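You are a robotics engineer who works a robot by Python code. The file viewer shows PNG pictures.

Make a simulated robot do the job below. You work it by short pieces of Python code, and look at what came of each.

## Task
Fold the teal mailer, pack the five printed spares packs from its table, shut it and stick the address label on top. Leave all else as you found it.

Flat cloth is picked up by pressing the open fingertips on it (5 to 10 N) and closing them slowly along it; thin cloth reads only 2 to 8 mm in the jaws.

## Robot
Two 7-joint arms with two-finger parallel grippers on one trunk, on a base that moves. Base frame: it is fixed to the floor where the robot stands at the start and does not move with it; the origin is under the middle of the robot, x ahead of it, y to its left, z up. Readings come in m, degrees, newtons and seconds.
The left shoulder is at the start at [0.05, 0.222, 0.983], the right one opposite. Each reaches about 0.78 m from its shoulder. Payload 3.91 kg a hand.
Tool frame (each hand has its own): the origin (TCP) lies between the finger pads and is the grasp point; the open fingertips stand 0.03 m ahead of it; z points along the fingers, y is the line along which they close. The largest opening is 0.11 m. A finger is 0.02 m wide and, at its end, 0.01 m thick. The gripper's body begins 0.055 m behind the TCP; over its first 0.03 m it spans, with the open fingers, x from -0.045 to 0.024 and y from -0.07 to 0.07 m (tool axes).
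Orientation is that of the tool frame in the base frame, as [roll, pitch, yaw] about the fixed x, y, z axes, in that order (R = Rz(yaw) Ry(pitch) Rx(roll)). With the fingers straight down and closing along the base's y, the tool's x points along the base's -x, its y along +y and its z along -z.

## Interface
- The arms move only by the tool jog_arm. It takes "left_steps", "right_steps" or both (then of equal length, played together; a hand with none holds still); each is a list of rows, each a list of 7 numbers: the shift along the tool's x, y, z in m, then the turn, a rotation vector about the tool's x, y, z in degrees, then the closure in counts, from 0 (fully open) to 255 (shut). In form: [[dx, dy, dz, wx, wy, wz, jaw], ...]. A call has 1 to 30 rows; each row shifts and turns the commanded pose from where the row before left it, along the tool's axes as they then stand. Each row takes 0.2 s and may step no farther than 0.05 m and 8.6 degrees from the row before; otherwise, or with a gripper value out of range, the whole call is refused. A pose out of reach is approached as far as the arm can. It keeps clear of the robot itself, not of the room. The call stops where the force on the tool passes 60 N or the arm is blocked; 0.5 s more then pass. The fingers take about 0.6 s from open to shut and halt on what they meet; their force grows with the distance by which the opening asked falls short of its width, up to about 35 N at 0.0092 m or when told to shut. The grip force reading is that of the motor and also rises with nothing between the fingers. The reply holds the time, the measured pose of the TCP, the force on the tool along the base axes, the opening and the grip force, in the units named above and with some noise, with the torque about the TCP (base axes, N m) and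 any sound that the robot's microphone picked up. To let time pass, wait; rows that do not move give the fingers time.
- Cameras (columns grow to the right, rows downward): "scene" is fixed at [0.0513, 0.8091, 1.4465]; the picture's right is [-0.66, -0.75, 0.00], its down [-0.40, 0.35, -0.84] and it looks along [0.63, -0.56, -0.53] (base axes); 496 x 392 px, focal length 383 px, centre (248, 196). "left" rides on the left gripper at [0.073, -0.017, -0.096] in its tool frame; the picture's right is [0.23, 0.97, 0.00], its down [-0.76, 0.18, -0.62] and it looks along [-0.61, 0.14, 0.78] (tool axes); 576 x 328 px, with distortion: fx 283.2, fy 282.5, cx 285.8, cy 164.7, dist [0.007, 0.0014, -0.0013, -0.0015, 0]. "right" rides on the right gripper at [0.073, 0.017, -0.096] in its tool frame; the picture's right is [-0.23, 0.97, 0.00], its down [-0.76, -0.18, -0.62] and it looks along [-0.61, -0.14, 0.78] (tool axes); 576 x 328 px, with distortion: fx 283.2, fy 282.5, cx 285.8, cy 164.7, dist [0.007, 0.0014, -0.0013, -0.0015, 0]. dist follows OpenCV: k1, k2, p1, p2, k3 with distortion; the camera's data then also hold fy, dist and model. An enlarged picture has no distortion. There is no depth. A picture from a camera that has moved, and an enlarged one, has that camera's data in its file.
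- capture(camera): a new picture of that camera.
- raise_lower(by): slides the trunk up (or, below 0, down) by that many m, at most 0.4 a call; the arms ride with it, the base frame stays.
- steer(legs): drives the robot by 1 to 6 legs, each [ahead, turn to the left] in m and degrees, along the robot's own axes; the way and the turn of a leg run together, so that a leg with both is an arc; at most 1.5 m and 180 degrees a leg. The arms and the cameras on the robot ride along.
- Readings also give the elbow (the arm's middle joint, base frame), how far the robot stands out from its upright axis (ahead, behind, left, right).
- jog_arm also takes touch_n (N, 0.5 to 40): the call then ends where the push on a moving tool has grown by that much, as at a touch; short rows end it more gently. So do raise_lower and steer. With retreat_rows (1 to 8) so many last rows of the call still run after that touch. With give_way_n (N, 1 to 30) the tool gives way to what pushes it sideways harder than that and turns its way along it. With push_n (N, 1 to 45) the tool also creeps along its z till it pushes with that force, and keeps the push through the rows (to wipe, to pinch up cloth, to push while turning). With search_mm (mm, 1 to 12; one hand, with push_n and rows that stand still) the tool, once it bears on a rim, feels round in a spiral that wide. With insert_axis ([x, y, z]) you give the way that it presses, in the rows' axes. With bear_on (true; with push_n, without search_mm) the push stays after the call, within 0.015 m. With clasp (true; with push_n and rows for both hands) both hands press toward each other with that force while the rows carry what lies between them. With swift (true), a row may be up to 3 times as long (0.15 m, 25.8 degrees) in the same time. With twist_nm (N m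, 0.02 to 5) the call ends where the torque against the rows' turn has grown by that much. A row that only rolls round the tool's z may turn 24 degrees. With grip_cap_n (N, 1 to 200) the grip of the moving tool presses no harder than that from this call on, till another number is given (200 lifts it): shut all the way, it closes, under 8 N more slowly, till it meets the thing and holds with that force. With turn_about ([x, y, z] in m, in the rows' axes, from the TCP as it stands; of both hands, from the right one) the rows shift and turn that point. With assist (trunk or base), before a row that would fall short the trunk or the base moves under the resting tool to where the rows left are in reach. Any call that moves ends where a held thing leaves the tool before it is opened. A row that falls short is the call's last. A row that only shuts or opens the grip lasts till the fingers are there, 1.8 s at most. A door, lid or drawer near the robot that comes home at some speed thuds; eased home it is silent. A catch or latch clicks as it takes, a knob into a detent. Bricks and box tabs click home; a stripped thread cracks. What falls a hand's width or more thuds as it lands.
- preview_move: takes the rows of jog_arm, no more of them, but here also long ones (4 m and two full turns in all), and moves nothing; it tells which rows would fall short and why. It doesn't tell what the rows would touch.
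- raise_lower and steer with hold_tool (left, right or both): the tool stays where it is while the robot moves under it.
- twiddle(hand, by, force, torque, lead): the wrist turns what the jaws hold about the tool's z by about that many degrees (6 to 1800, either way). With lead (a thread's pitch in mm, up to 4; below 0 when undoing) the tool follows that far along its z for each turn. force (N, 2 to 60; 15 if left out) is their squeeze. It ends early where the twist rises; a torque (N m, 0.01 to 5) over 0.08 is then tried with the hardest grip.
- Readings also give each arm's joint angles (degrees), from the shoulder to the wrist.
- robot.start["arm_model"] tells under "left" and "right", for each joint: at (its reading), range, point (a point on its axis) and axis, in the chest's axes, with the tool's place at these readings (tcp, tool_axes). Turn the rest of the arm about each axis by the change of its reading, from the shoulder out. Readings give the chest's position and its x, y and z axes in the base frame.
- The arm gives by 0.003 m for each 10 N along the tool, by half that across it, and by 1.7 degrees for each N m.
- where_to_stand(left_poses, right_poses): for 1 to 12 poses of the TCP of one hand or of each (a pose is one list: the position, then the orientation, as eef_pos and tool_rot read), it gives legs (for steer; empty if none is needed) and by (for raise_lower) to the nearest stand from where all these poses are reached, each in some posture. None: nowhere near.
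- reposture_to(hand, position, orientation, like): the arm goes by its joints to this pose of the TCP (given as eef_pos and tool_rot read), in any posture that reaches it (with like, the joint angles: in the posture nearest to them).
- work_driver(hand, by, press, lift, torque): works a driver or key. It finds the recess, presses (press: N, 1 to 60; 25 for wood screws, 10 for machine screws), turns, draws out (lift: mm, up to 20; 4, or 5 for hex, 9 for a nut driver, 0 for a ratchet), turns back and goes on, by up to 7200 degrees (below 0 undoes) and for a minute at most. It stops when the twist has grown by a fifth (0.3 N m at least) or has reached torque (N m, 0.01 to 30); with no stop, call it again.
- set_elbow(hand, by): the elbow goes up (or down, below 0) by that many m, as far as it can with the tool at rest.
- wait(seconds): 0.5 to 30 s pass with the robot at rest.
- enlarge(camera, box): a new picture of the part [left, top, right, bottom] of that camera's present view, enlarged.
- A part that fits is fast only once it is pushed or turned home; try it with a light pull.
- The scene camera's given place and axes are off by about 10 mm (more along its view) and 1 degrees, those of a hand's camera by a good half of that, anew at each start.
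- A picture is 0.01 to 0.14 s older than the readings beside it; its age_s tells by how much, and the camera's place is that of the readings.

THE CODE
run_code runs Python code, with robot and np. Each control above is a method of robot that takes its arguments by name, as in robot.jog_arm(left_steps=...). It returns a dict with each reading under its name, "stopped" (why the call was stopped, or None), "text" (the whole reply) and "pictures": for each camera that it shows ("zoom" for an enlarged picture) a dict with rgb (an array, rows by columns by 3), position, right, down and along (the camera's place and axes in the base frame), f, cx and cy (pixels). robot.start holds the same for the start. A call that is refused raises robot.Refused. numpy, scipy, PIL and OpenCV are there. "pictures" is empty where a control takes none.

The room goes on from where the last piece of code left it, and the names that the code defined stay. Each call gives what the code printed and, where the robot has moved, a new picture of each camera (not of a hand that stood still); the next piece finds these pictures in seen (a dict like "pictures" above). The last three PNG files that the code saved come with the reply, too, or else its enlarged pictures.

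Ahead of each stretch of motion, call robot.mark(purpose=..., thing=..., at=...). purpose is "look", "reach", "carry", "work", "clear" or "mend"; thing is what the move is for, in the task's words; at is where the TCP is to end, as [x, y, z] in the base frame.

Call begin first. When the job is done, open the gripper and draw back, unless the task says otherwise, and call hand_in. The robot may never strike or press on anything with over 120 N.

Request:
begin()

```text
The code runs in /workdir/runs/start0.
time: 0.0
left_eef_pos: [0.3488, 0.4076, 0.9352]
left_tool_rot: [-179.9, 0.0, 180.0]
left_ft_force: [-0.4, -0.1, 0.4]
left_torque: [0.0, -0.02, -0.02]
left_finger_gap: 0.1099
left_gripper_force: 0.0
left_joint angles: [100.3, 81.4, -73.2, 107.3, 100.2, -115.2, 28.4]
left_elbow: [0.1123, 0.5149, 1.0009]
right_eef_pos: [0.2749, 0.0413, 1.0129]
right_tool_rot: [-180.0, 0.0, 180.0]
right_ft_force: [-0.1, 0.4, -0.2]
right_torque: [-0.04, 0.02, -0.04]
right_finger_gap: 0.1099
right_gripper_force: 0.1
right_joint angles: [108.4, 2.3, -63.5, 98.8, 114.2, -112.5, 105.8]
right_elbow: [0.329, -0.2161, 1.0869]
trunk travel left (down, up): [-0.225, 0.257]
robot x, y, heading: [0.0006, 0.0016, 0.1]
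stands out: [0.395, 0.293, 0.574, 0.293]
chest position: [-0.0002, -0.0002, 0.9833]
chest axes: [[1.0, 0.0, 0.0], [0.0, 1.0, 0.0], [0.0, 0.0, 1.0]]
at 0 s; pictures: scene, right, left
```

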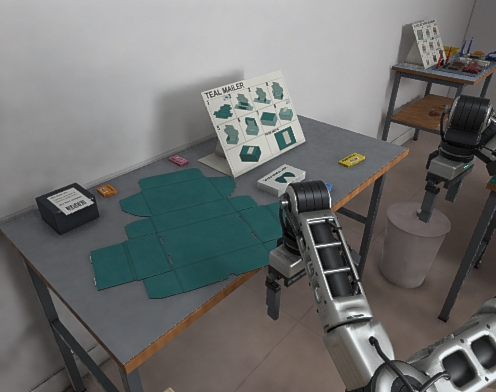

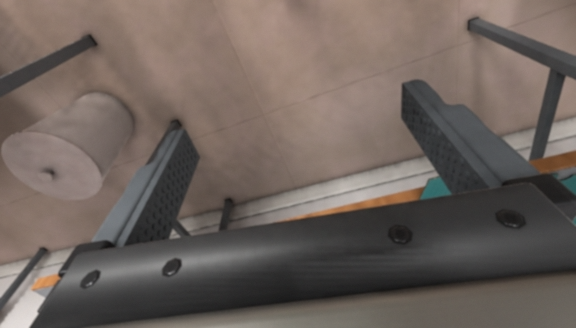

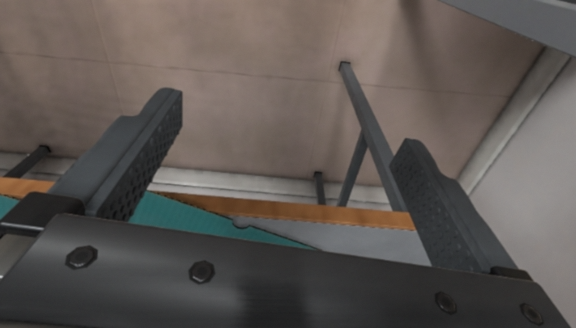

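```python
from PIL import Image
import os
print(robot.start.keys())
print(robot.start['text'] if 'text' in robot.start else '')
for k,v in robot.start['pictures'].items():
    print(k,{kk:vv for kk,vv in v.items() if kk!='rgb'})
print(robot.start['arm_model'])
r=robot.enlarge(camera='scene',box=[195,65,315,180])
print(r['text'])
print({k:(v if k!='rgb' else v.shape) for k,v in r['pictures']['zoom'].items()})
r=robot.enlarge(camera='scene',box=[70,150,300,310])
r=robot.enlarge(camera='scene',box=[20,165,140,245])
```

```text
dict_keys(['stopped', 'text', 'time', 'left_eef_pos', 'left_tool_rot', 'left_ft_force', 'left_torque', 'left_finger_gap', 'left_gripper_force', 'left_joint angles', 'left_elbow', 'right_eef_pos', 'right_tool_rot', 'right_ft_force', 'right_torque', 'right_finger_gap', 'right_gripper_force', 'right_joint angles', 'right_elbow', 'trunk travel left (down, up)', 'robot x, y, heading', 'stands out', 'chest position', 'chest axes', 'pictures', 'arm_model'])
time: 0.0
left_eef_pos: [0.3488, 0.4076, 0.9352]
left_tool_rot: [-179.9, 0.0, 180.0]
left_ft_force: [-0.4, -0.1, 0.4]
left_torque: [0.0, -0.02, -0.02]
left_finger_gap: 0.1099
left_gripper_force: 0.0
left_joint angles: [100.3, 81.4, -73.2, 107.3, 100.2, -115.2, 28.4]
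left_elbow: [0.1123, 0.5149, 1.0009]
right_eef_pos: [0.2749, 0.0413, 1.0129]
right_tool_rot: [-180.0, 0.0, 180.0]
right_ft_force: [-0.1, 0.4, -0.2]
right_torque: [-0.04, 0.02, -0.04]
right_finger_gap: 0.1099
right_gripper_force: 0.1
right_joint angles: [108.4, 2.3, -63.5, 98.8, 114.2, -112.5, 105.8]
right_elbow: [0.329, -0.2161, 1.0869]
trunk travel left (down, up): [-0.225, 0.257]
robot x, y, heading: [0.0006, 0.0016, 0.1]
stands out: [0.395, 0.293, 0.574, 0.293]
chest position: [-0.0002, -0.0002, 0.9833]
chest axes: [[1.0, 0.0, 0.0], [0.0, 1.0, 0.0], [0.0, 0.0, 1.0]]
scene {'position': array([0.0513, 0.8091, 1.4465]), 'right': array([-0.6636, -0.7481,  0.    ]), 'down': array([-0.4001,  0.3549, -0.845 ]), 'along': array([ 0.6321, -0.5607, -0.5348]), 'f': 382.8, 'cx': 248.0, 'cy': 196.0, 'age_s': 0.037}
right {'position': array([0.2047, 0.0593, 1.1073]), 'right': array([0.2263, 0.974 , 0.    ]), 'down': array([ 0.7621, -0.1771,  0.6228]), 'along': array([ 0.6066, -0.141 , -0.7824]), 'f': 283.2, 'cx': 285.8, 'cy': 164.7, 'fy': 282.5, 'dist': array([ 0.007 ,  0.0014, -0.0013, -0.0015,  0.    ]), 'model': 'radial', 'age_s': 0.015}
left {'position': array([0.2766, 0.3892, 1.031 ]), 'right': array([-2.283e-01,  9.736e-01,  3.000e-04]), 'down': array([0.7615, 0.1783, 0.6233]), 'along': array([ 0.6067,  0.1425, -0.7821]), 'f': 283.2, 'cx': 285.8, 'cy': 164.7, 'fy': 282.5, 'dist': array([ 0.007 ,  0.0014, -0.0013, -0.0015,  0.    ]), 'model': 'radial', 'age_s': 0.021}
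{'left': {'at': [100.3, 81.41, -73.21, 107.26, 100.19, -115.17, 28.41], 'range': [[-66.0, 170.0], [-23.0, 147.0], [-147.0, 147.0], [2.0, 144.0], [-164.0, 164.0], [-115.0, 115.0], [-172.0, 172.0]], 'point': [[0.05, 0.1578, 0.0], [0.05, 0.2222, 0.0], [0.0631, 0.3105, 0.0024], [0.1113, 0.5136, 0.017], [0.1927, 0.4921, 0.0594], [0.3487, 0.4079, 0.1426], [0.3487, 0.4079, 0.0876]], 'axis': [[0.0, -1.0, 0.0], [-0.1787, 0.0, 0.9839], [-0.1469, -0.9888, -0.0267], [0.4522, -0.0431, -0.8909], [-0.7965, 0.43, -0.4251], [-0.4751, -0.88, 0.0001], [0.0002, 0.0, 1.0]], 'slides': [False, False, False, False, False, False, False], 'tcp': [0.3487, 0.4079, -0.0474], 'tool_axes': [[-1.0, -0.0009, 0.0002], [-0.0009, 1.0, 0.0], [-0.0002, 0.0, -1.0]]}, 'right': {'at': [108.39, 2.3, -63.45, 98.8, 114.15, -112.45, 105.77], 'range': [[-66.0, 170.0], [-23.0, 147.0], [-147.0, 147.0], [2.0, 144.0], [-164.0, 164.0], [-115.0, 115.0], [-172.0, 172.0]], 'point': [[0.05, -0.1578, 0.0], [0.05, -0.2222, 0.0], [0.1347, -0.2258, 0.0281], [0.33, -0.2163, 0.1025], [0.3253, -0.1324, 0.1453], [0.2762, 0.0418, 0.2201], [0.2762, 0.0418, 0.1651]], 'axis': [[0.0, -1.0, 0.0], [0.3155, 0.0, -0.9489], [0.9482, -0.0401, 0.3152], [-0.2992, -0.4466, 0.8432], [-0.2508, 0.8895, 0.3821], [0.9625, 0.2713, 0.0], [0.0, 0.0002, -1.0]], 'slides': [False, False, False, False, False, False, False], 'tcp': [0.2762, 0.0418, 0.0301], 'tool_axes': [[-1.0, 0.0005, 0.0], [0.0005, 1.0, 0.0002], [0.0, 0.0002, -1.0]]}}
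3.41 times; it has an f, cx and cy of its own
{'position': array([0.0513, 0.8091, 1.4465]), 'right': array([-0.6636, -0.7481,  0.    ]), 'down': array([-0.4001,  0.3549, -0.845 ]), 'along': array([ 0.6321, -0.5607, -0.5348]), 'f': 1304.7, 'cx': 224.1, 'cy': 446.5, 'age_s': 0.037, 'rgb': (392, 496, 3)}
at 0 s; pictures: 002_zoom.png, 003_zoom.png, 004_zoom.png
```

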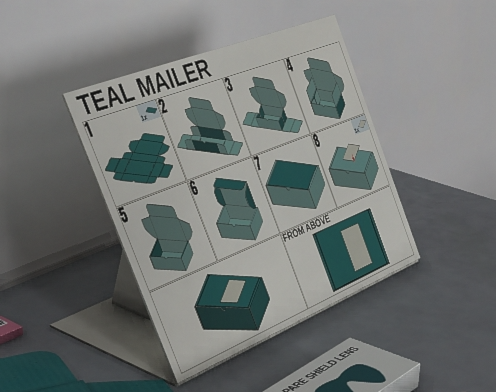

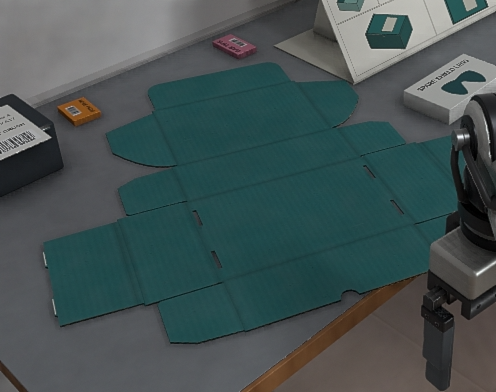

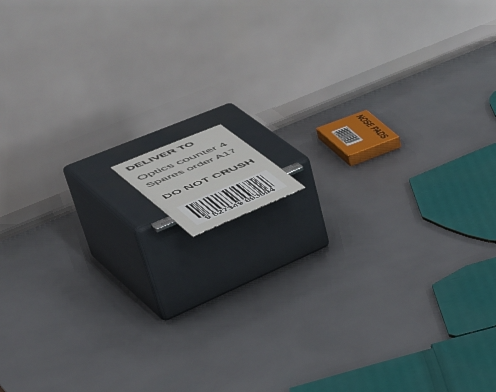

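```python
def Z(cam,box,name=None,s=2):
    r=robot.enlarge(camera=cam,box=box)
    p=r['pictures']['zoom']
    im=Image.fromarray(p['rgb'])
    if name:
        im=im.resize((im.width*s,im.height*s),Image.LANCZOS); im.save(name)
    return p
Z('scene',[203,85,253,125],'a.png')
Z('scene',[243,75,293,115],'b.png')
Z('scene',[213,113,263,153],'c.png')
```

```text
at 0 s; pictures: a.png, b.png, c.png
```

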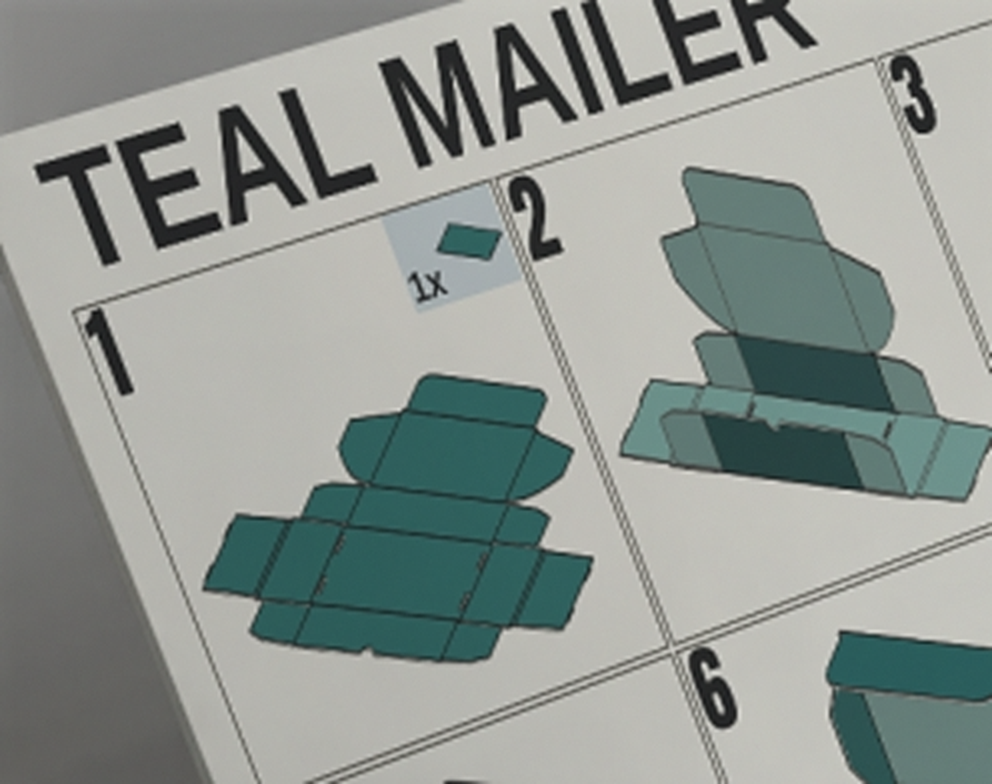

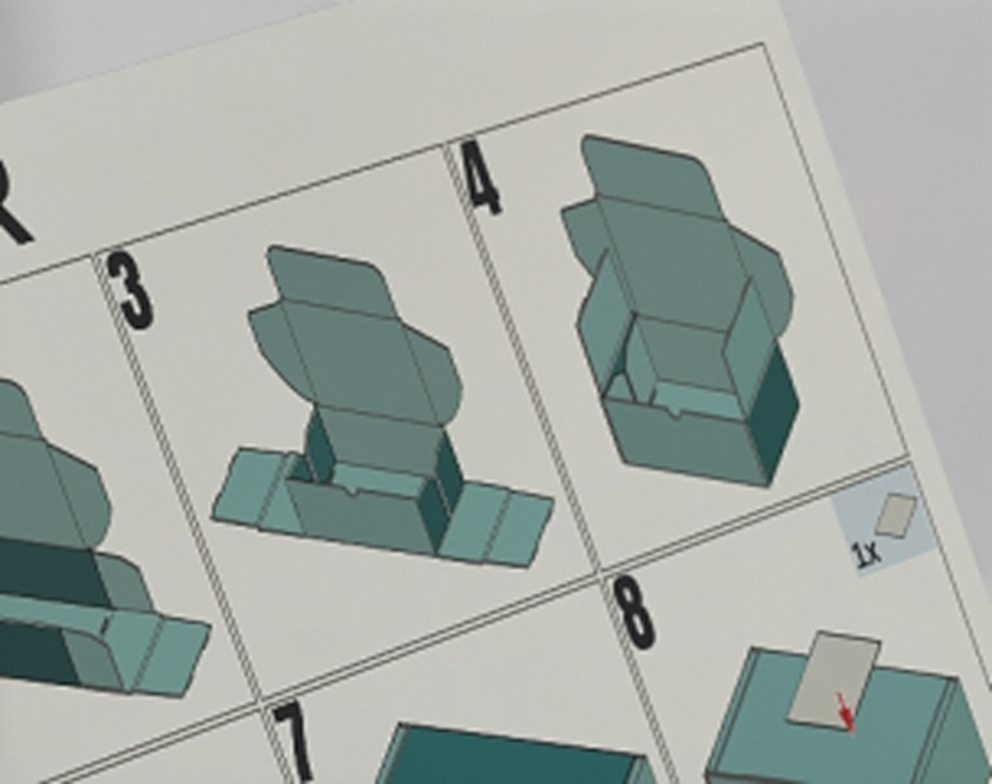

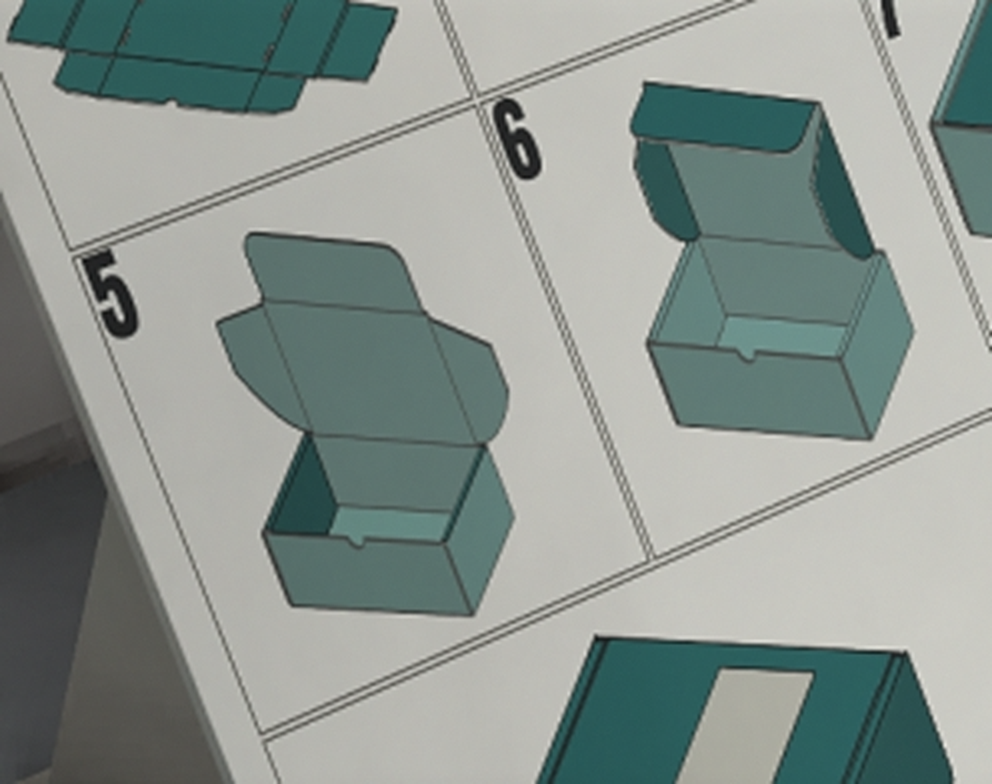

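```python
Z('scene',[253,100,303,140],'a.png')
Z('scene',[230,120,305,175],'b.png')
Z('scene',[250,130,400,240],'c.png')
```

```text
at 0 s; pictures: a.png, b.png, c.png
```

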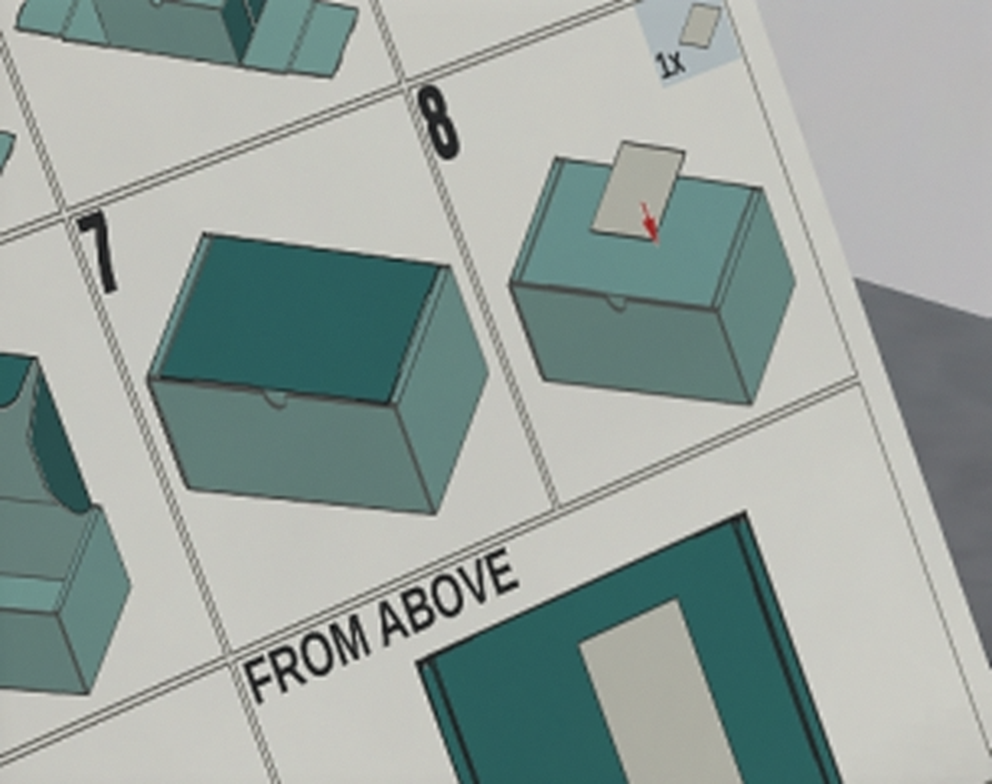

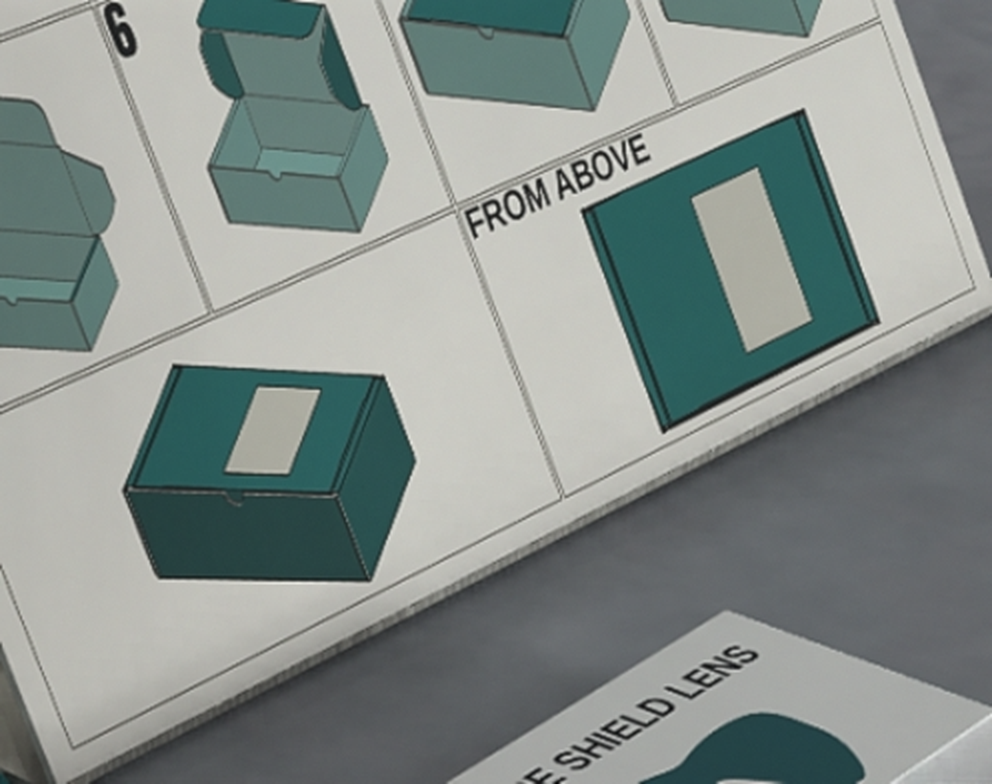

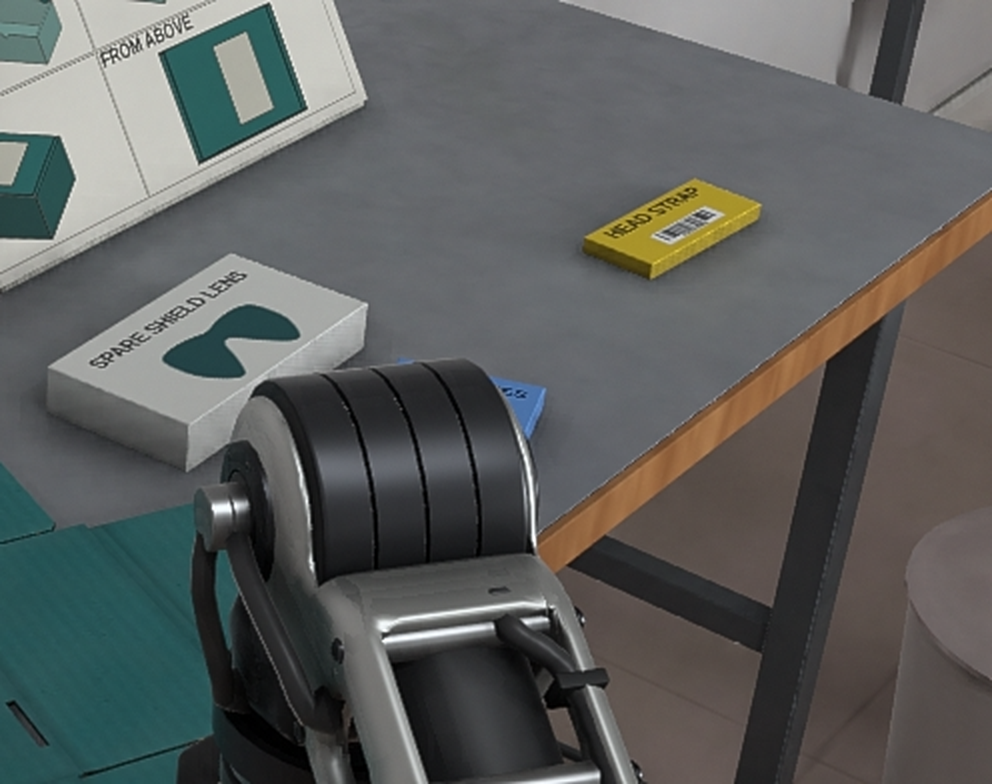

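```python
pL=Z('left',[130,160,430,300],'a.png')
pS=Z('scene',[190,240,270,305],'b.png')
pR=Z('right',[380,120,576,230],'c.png')
for p in (pL,pS,pR): print({k:(v if k!='rgb' else v.shape) for k,v in p.items()})
```

```text
{'position': array([0.2766, 0.3892, 1.031 ]), 'right': array([-2.283e-01,  9.736e-01,  3.000e-04]), 'down': array([0.7615, 0.1783, 0.6233]), 'along': array([ 0.6067,  0.1425, -0.7821]), 'f': 544.9, 'cx': 298.2, 'cy': 37.1, 'age_s': 0.021, 'rgb': (326, 576, 3)}
{'position': array([0.0513, 0.8091, 1.4465]), 'right': array([-0.6636, -0.7481,  0.    ]), 'down': array([-0.4001,  0.3549, -0.845 ]), 'along': array([ 0.6321, -0.5607, -0.5348]), 'f': 2308.4, 'cx': 356.6, 'cy': -265.4, 'age_s': 0.037, 'rgb': (392, 496, 3)}
{'position': array([0.2047, 0.0593, 1.1073]), 'right': array([0.2263, 0.974 , 0.    ]), 'down': array([ 0.7621, -0.1771,  0.6228]), 'along': array([ 0.6066, -0.141 , -0.7824]), 'f': 837.4, 'cx': -278.7, 'cy': 132.4, 'age_s': 0.015, 'rgb': (326, 576, 3)}
at 0 s; pictures: a.png, b.png, c.png
```

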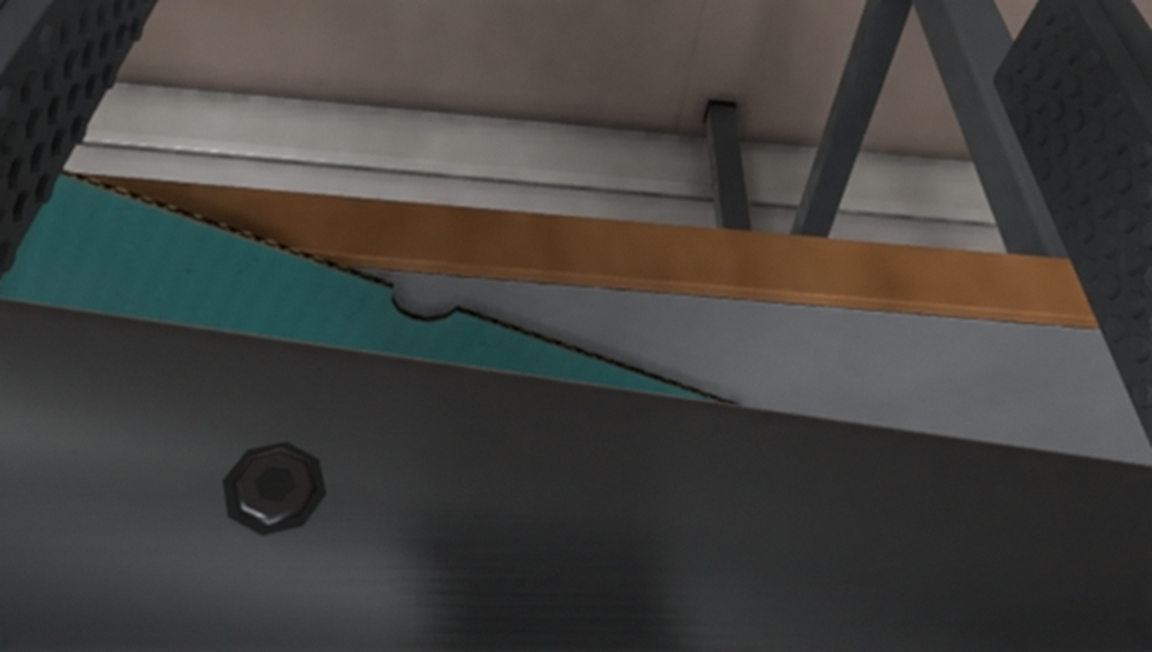

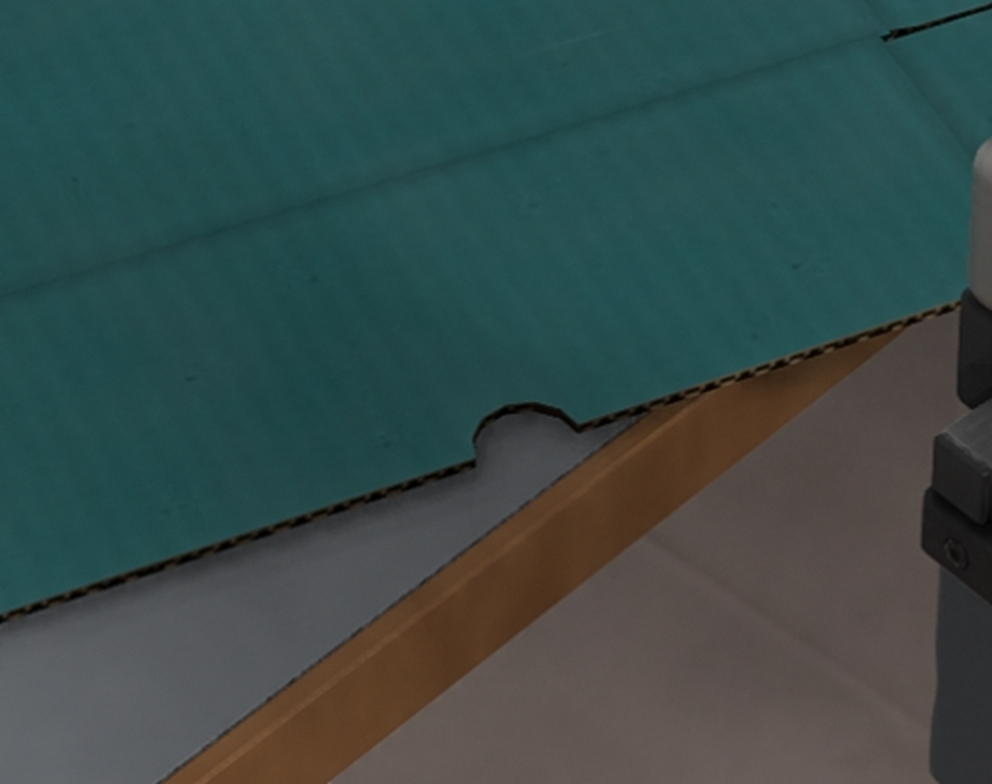

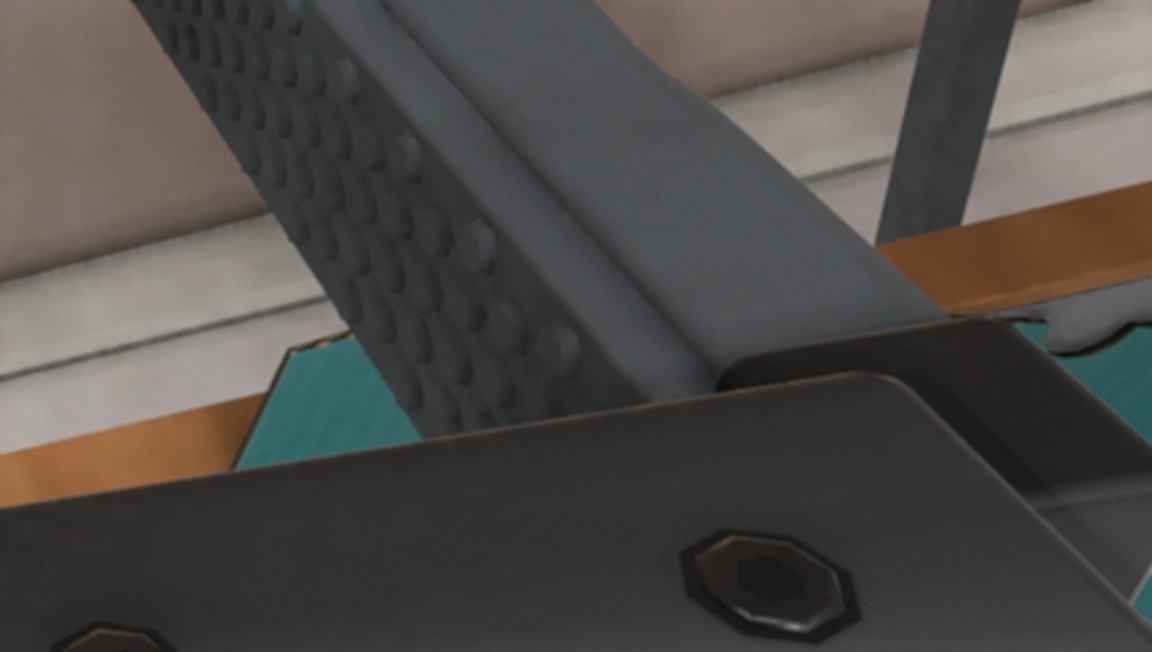

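```python
import cv2
from scipy.spatial.transform import Rotation as Rot
np.set_printoptions(precision=4,suppress=True,linewidth=160)
def ray(p,u,v):
    x=(u-p['cx'])/p['f']; y=(v-p['cy'])/p.get('fy',p['f'])
    if 'dist' in p:
        K=np.array([[p['f'],0,p['cx']],[0,p['fy'],p['cy']],[0,0,1]])
        x,y=cv2.undistortPoints(np.array([[[u,v]]],float),K,np.array(p['dist']))[0,0]
    d=p['along']+x*p['right']+y*p['down']
    return np.array(p['position']),d/np.linalg.norm(d)
def tri(rs):
    A=np.zeros((3,3));b=np.zeros(3)
    for o,d in rs:
        M=np.eye(3)-np.outer(d,d);A+=M;b+=M@o
    X=np.linalg.solve(A,b)
    return X,[np.linalg.norm(np.cross(X-o,d)) for o,d in rs]
def onz(p,u,v,z):
    o,d=ray(p,u,v); return o+d*(z-o[2])/d[2]
def proj(p,X):
    X=np.asarray(X,float)-p['position']
    z=X@p['along']; x=X@p['right']/z; y=X@p['down']/z
    if 'dist' in p:
        k1,k2,p1,p2,k3=p['dist']; r2=x*x+y*y
        x,y=x*(1+k1*r2+k2*r2*r2)+2*p1*x*y+p2*(r2+2*x*x), y*(1+k1*r2+k2*r2*r2)+p1*(r2+2*y*y)+2*p2*x*y
    return np.stack([p['cx']+p['f']*x,p['cy']+p.get('fy',p['f'])*y],-1)
print(tri([ray(pL,393/2,284/2),ray(pS,579/2,427/2)]))
print(tri([ray(pL,457/2,308/2),ray(pS,474/2,460/2)]))
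print(tri([ray(pL,457/2,308/2),ray(pR,1135/2,325/2)]))
print(tri([ray(pL,393/2,284/2),ray(pR,1047/2,323/2)]))
```

```text
(array([0.5678, 0.3857, 0.7944]), [np.float64(0.0046828956468954125), np.float64(0.0046828956468954646)])
(array([0.5729, 0.4081, 0.7963]), [np.float64(0.004713760108694935), np.float64(0.004713760108694764)])
(array([0.5674, 0.4096, 0.7915]), [np.float64(0.00280090480691323), np.float64(0.0028009048069132215)])
(array([0.5608, 0.3873, 0.7916]), [np.float64(0.002279858919586474), np.float64(0.002279858919586743)])
at 0 s; pictures: none, as the robot has not moved
```

```python
from PIL import ImageDraw
def tiles(cam,box,step=(78,60)):
    ps=[]
    for y in range(box[1],box[3],step[1]):
        for x in range(box[0],box[2],step[0]):
            x0=min(x,496-83);y0=min(y,392-65)
            ps.append(robot.enlarge(camera=cam,box=[x0,y0,x0+83,y0+65])['pictures']['zoom'])
    return ps
def ortho(ps,z,xr,yr,res=0.001,name=None,grid=0.05,T=None):
    # image: up = +x, left = +y
    xs=np.arange(xr[1],xr[0],-res); ys=np.arange(yr[1],yr[0],-res)
    X,Y=np.meshgrid(xs,ys,indexing='ij')
    P=np.stack([X,Y,np.full_like(X,z)],-1)
    if T is not None: P=T(P)
    out=np.zeros(X.shape+(3,),np.uint8); best=np.full(X.shape,-1.)
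    for p in ps:
        uv=proj(p,P).astype(np.float32); h,w=p['rgb'].shape[:2]
        m=np.minimum(np.minimum(uv[...,0],w-1-uv[...,0]),np.minimum(uv[...,1],h-1-uv[...,1]))
        m[((P-p['position'])@p['along'])<0]=-5
        im=cv2.remap(p['rgb'],uv[...,0]-0.5,uv[...,1]-0.5,cv2.INTER_CUBIC)
        k=m>best; out[k]=im[k]; best[k]=m[k]
    im=Image.fromarray(out); d=ImageDraw.Draw(im)
    if grid:
        for x in np.arange(np.ceil(xr[0]/grid)*grid,xr[1],grid):
            v=(xr[1]-x)/res; d.text((2,v-5),'%.2f'%x,fill=(255,255,0))
            for y in np.arange(np.ceil(yr[0]/grid)*grid,yr[1],grid):
                u=(yr[1]-y)/res; d.line([u-3,v,u+3,v],fill=(255,255,0)); d.line([u,v-3,u,v+3],fill=(255,255,0))
        for y in np.arange(np.ceil(yr[0]/grid)*grid,yr[1],grid):
            d.text(((yr[1]-y)/res-12,2),'%.2f'%y,fill=(255,255,0))
    if name: im.save(name)
    return im
T0=tiles('scene',[0,110,420,380])
ortho(T0,0.793,(0.45,1.3),(-0.5,0.95),0.001,'a.png')
im=ortho(T0,0.793,(0.48,1.15),(-0.05,0.8),0.0006)
a=np.array(im).astype(float); a=np.clip((a-20)*2.2,0,255).astype(np.uint8); Image.fromarray(a).save('b.png')
```

```text
at 0 s; pictures: a.png, b.png
```

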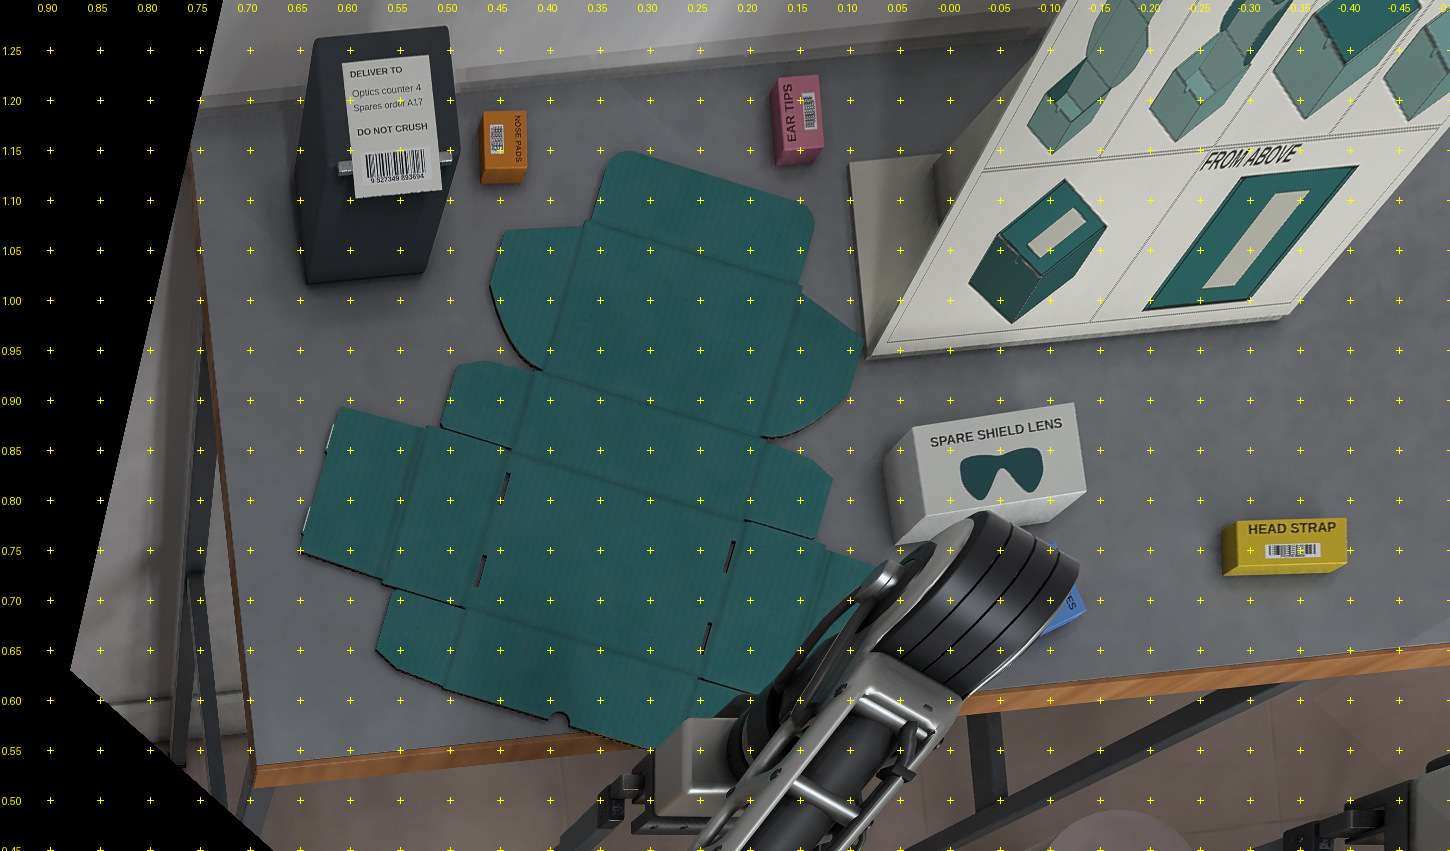

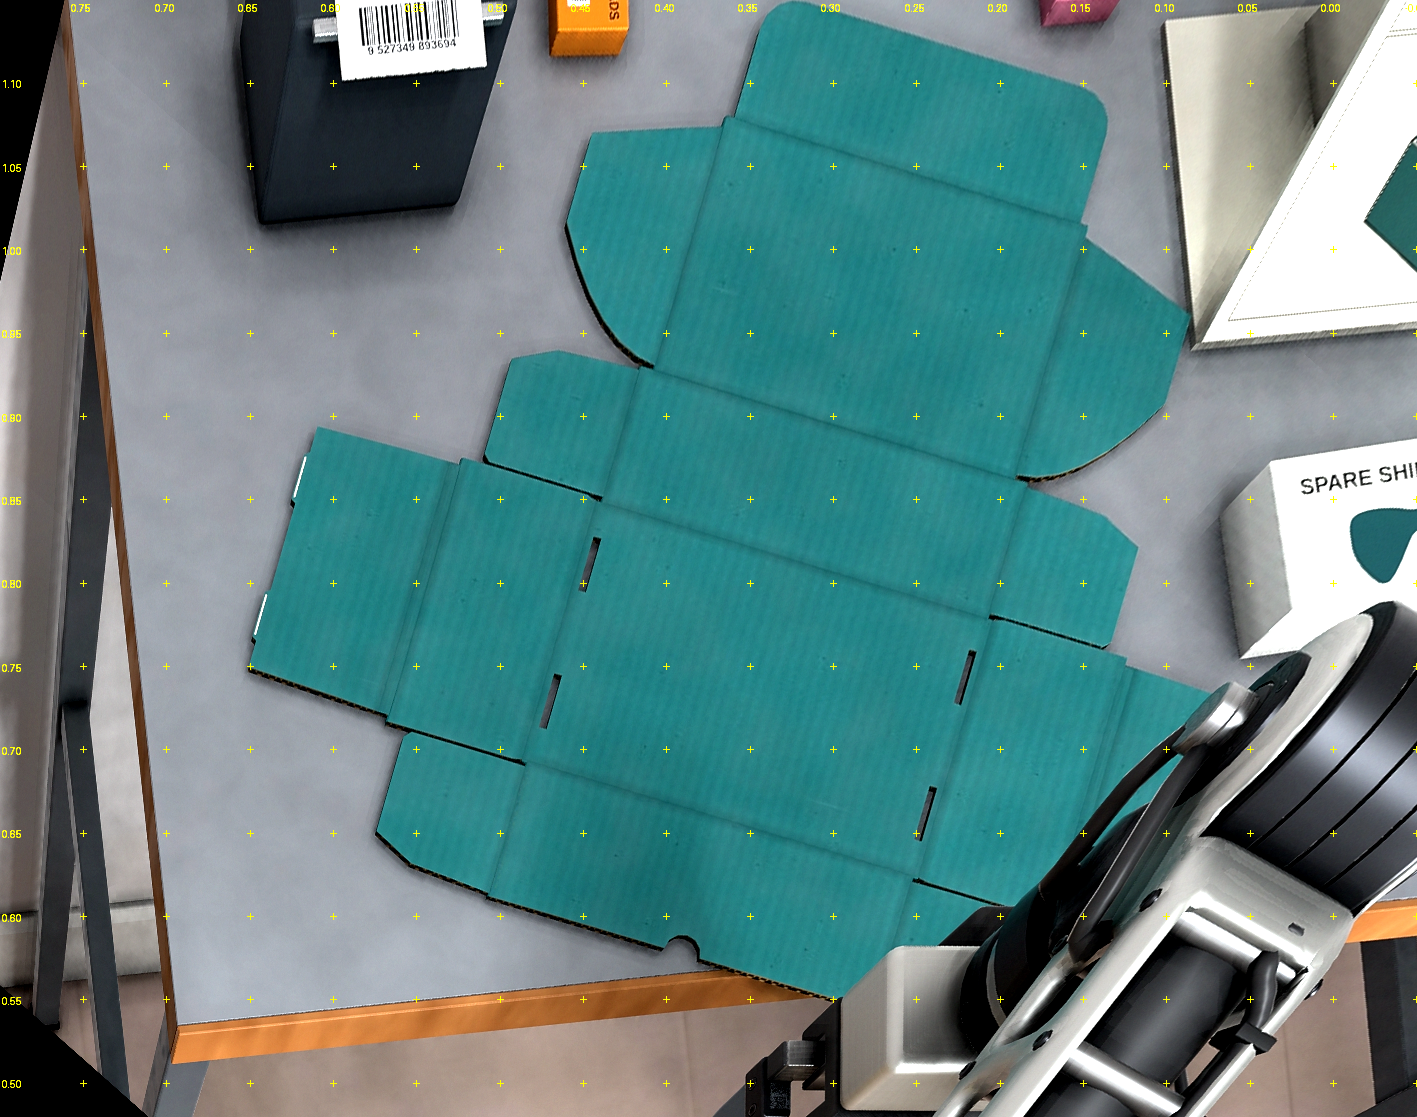

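```python
def frameT(c,a):
    R=Rot.from_euler('z',a,degrees=True).as_matrix()
    return lambda P: P@R.T+np.array([c[0],c[1],0])
Tb=frameT((0.736,0.344),-16.4)
def enh(im,name,k=2.2,o=20):
    a=np.array(im).astype(float); a=np.clip((a-o)*k,0,255).astype(np.uint8); Image.fromarray(a).save(name)
enh(ortho(T0,0.793,(-0.22,0.2),(-0.33,0.33),0.0005,T=Tb),'a.png')
enh(ortho(T0,0.793,(0.05,0.45),(-0.33,0.33),0.0005,T=Tb),'b.png')
enh(ortho(T0,0.793,(-0.11,0.11),(0.08,0.33),0.0002,T=Tb,grid=0.02),'c.png')
```

```text
at 0 s; pictures: a.png, b.png, c.png
```

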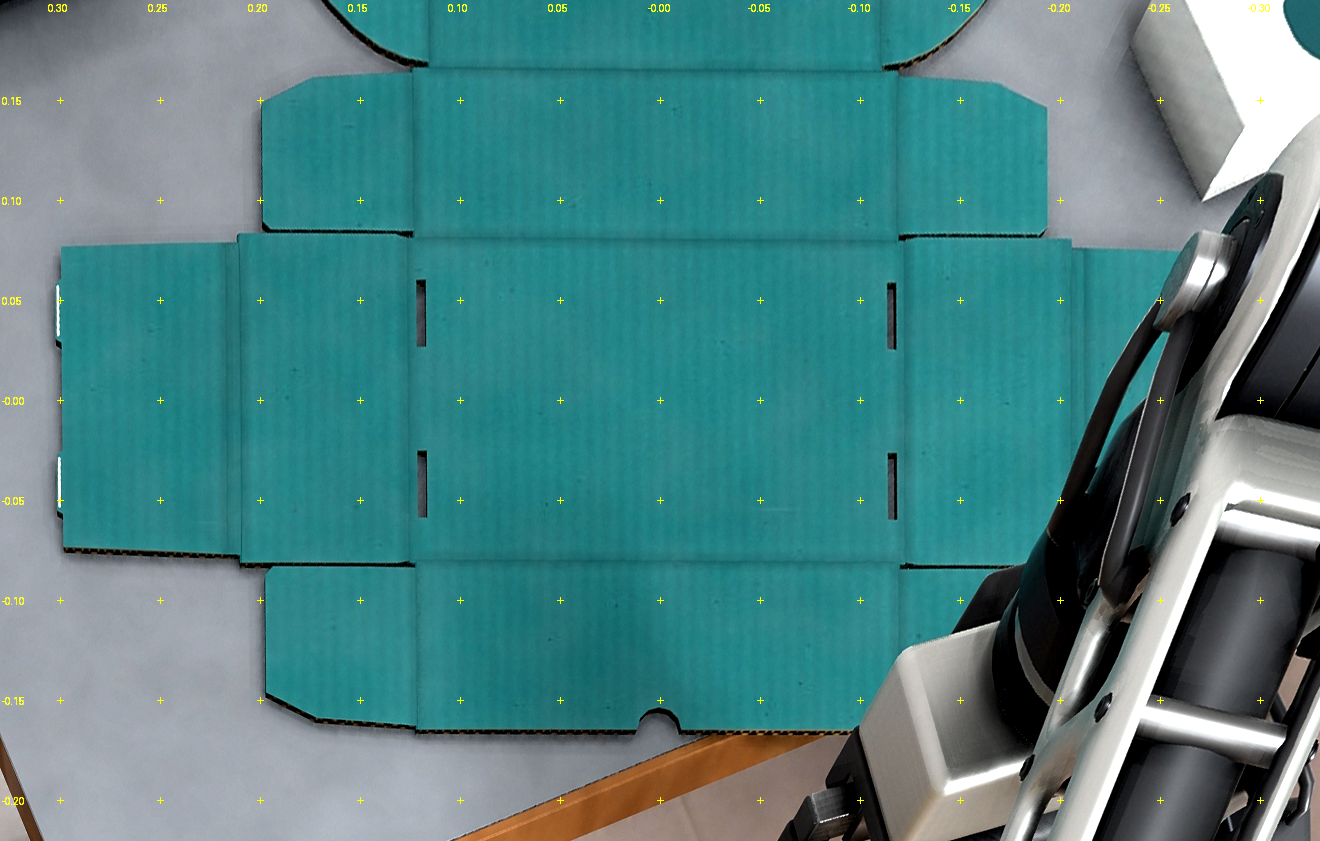

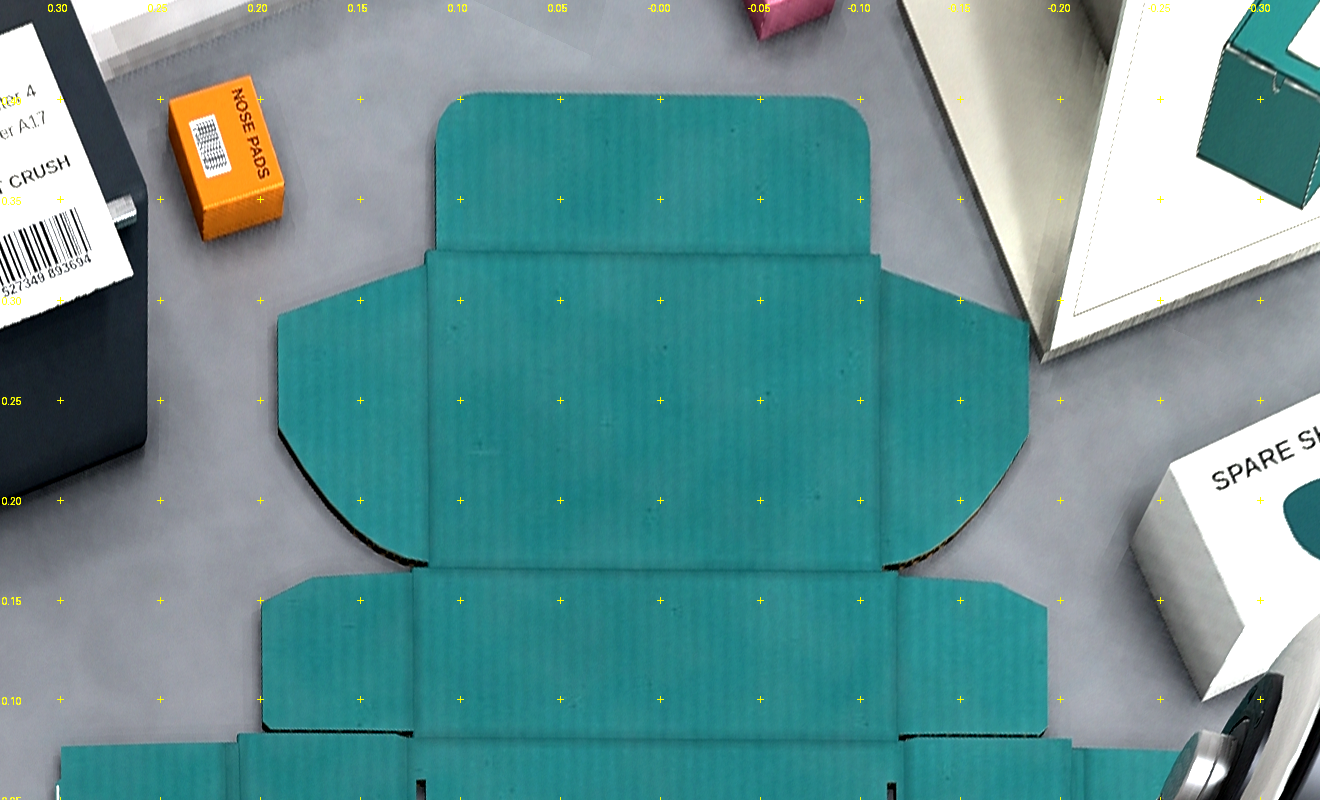

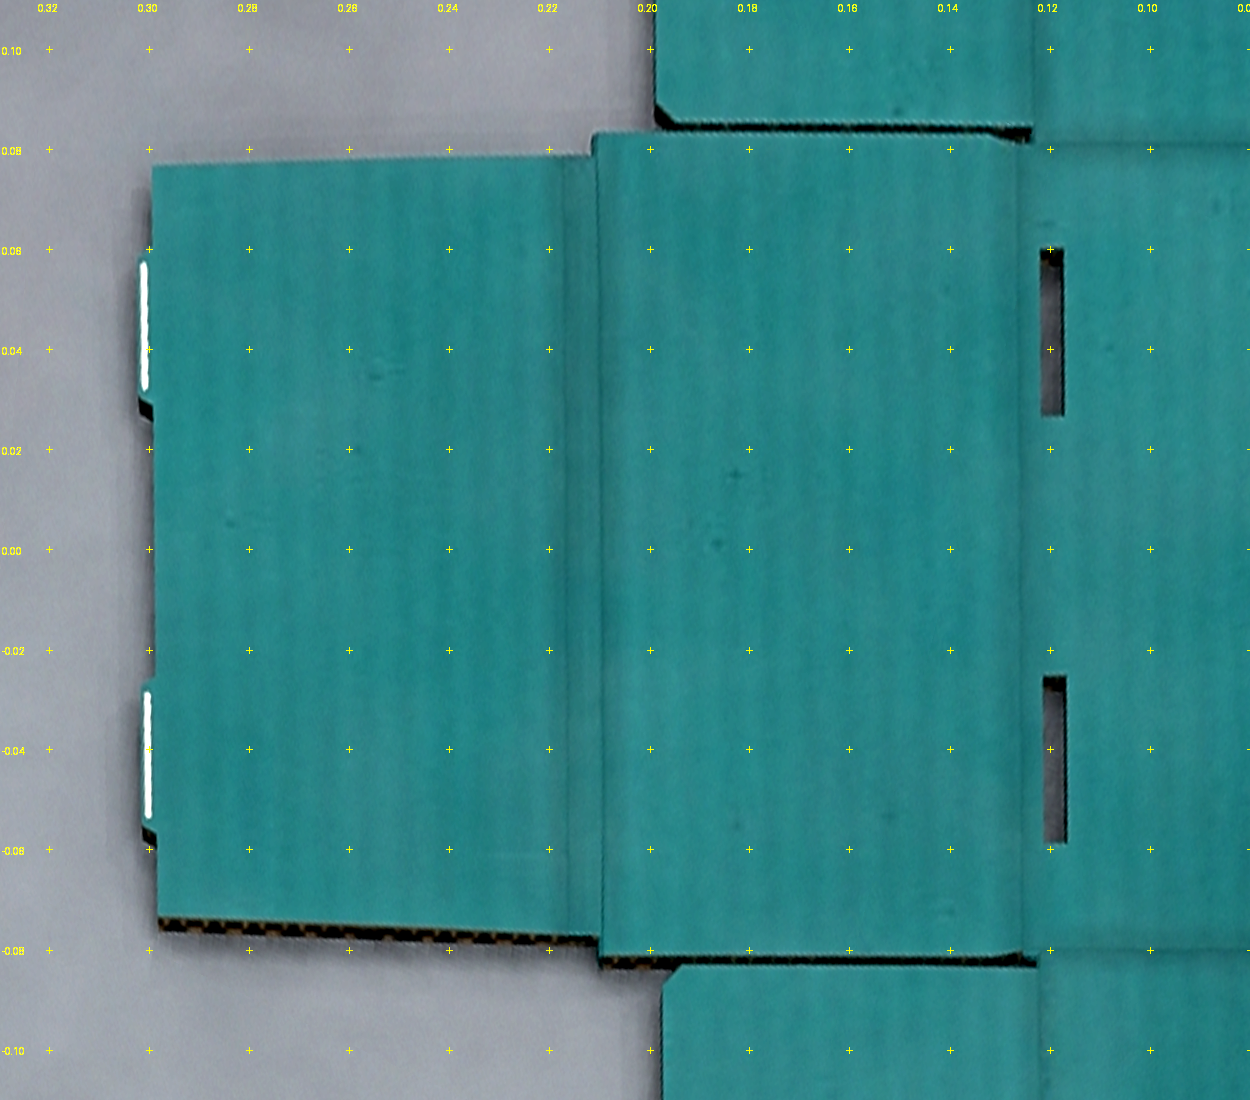

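```python
Z('scene',[240,225,340,325],'a.png')
Z('scene',[400,90,496,230],'b.png')
Z('left',[60,70,260,230],'c.png')
```

```text
at 0 s; pictures: a.png, b.png, c.png
```

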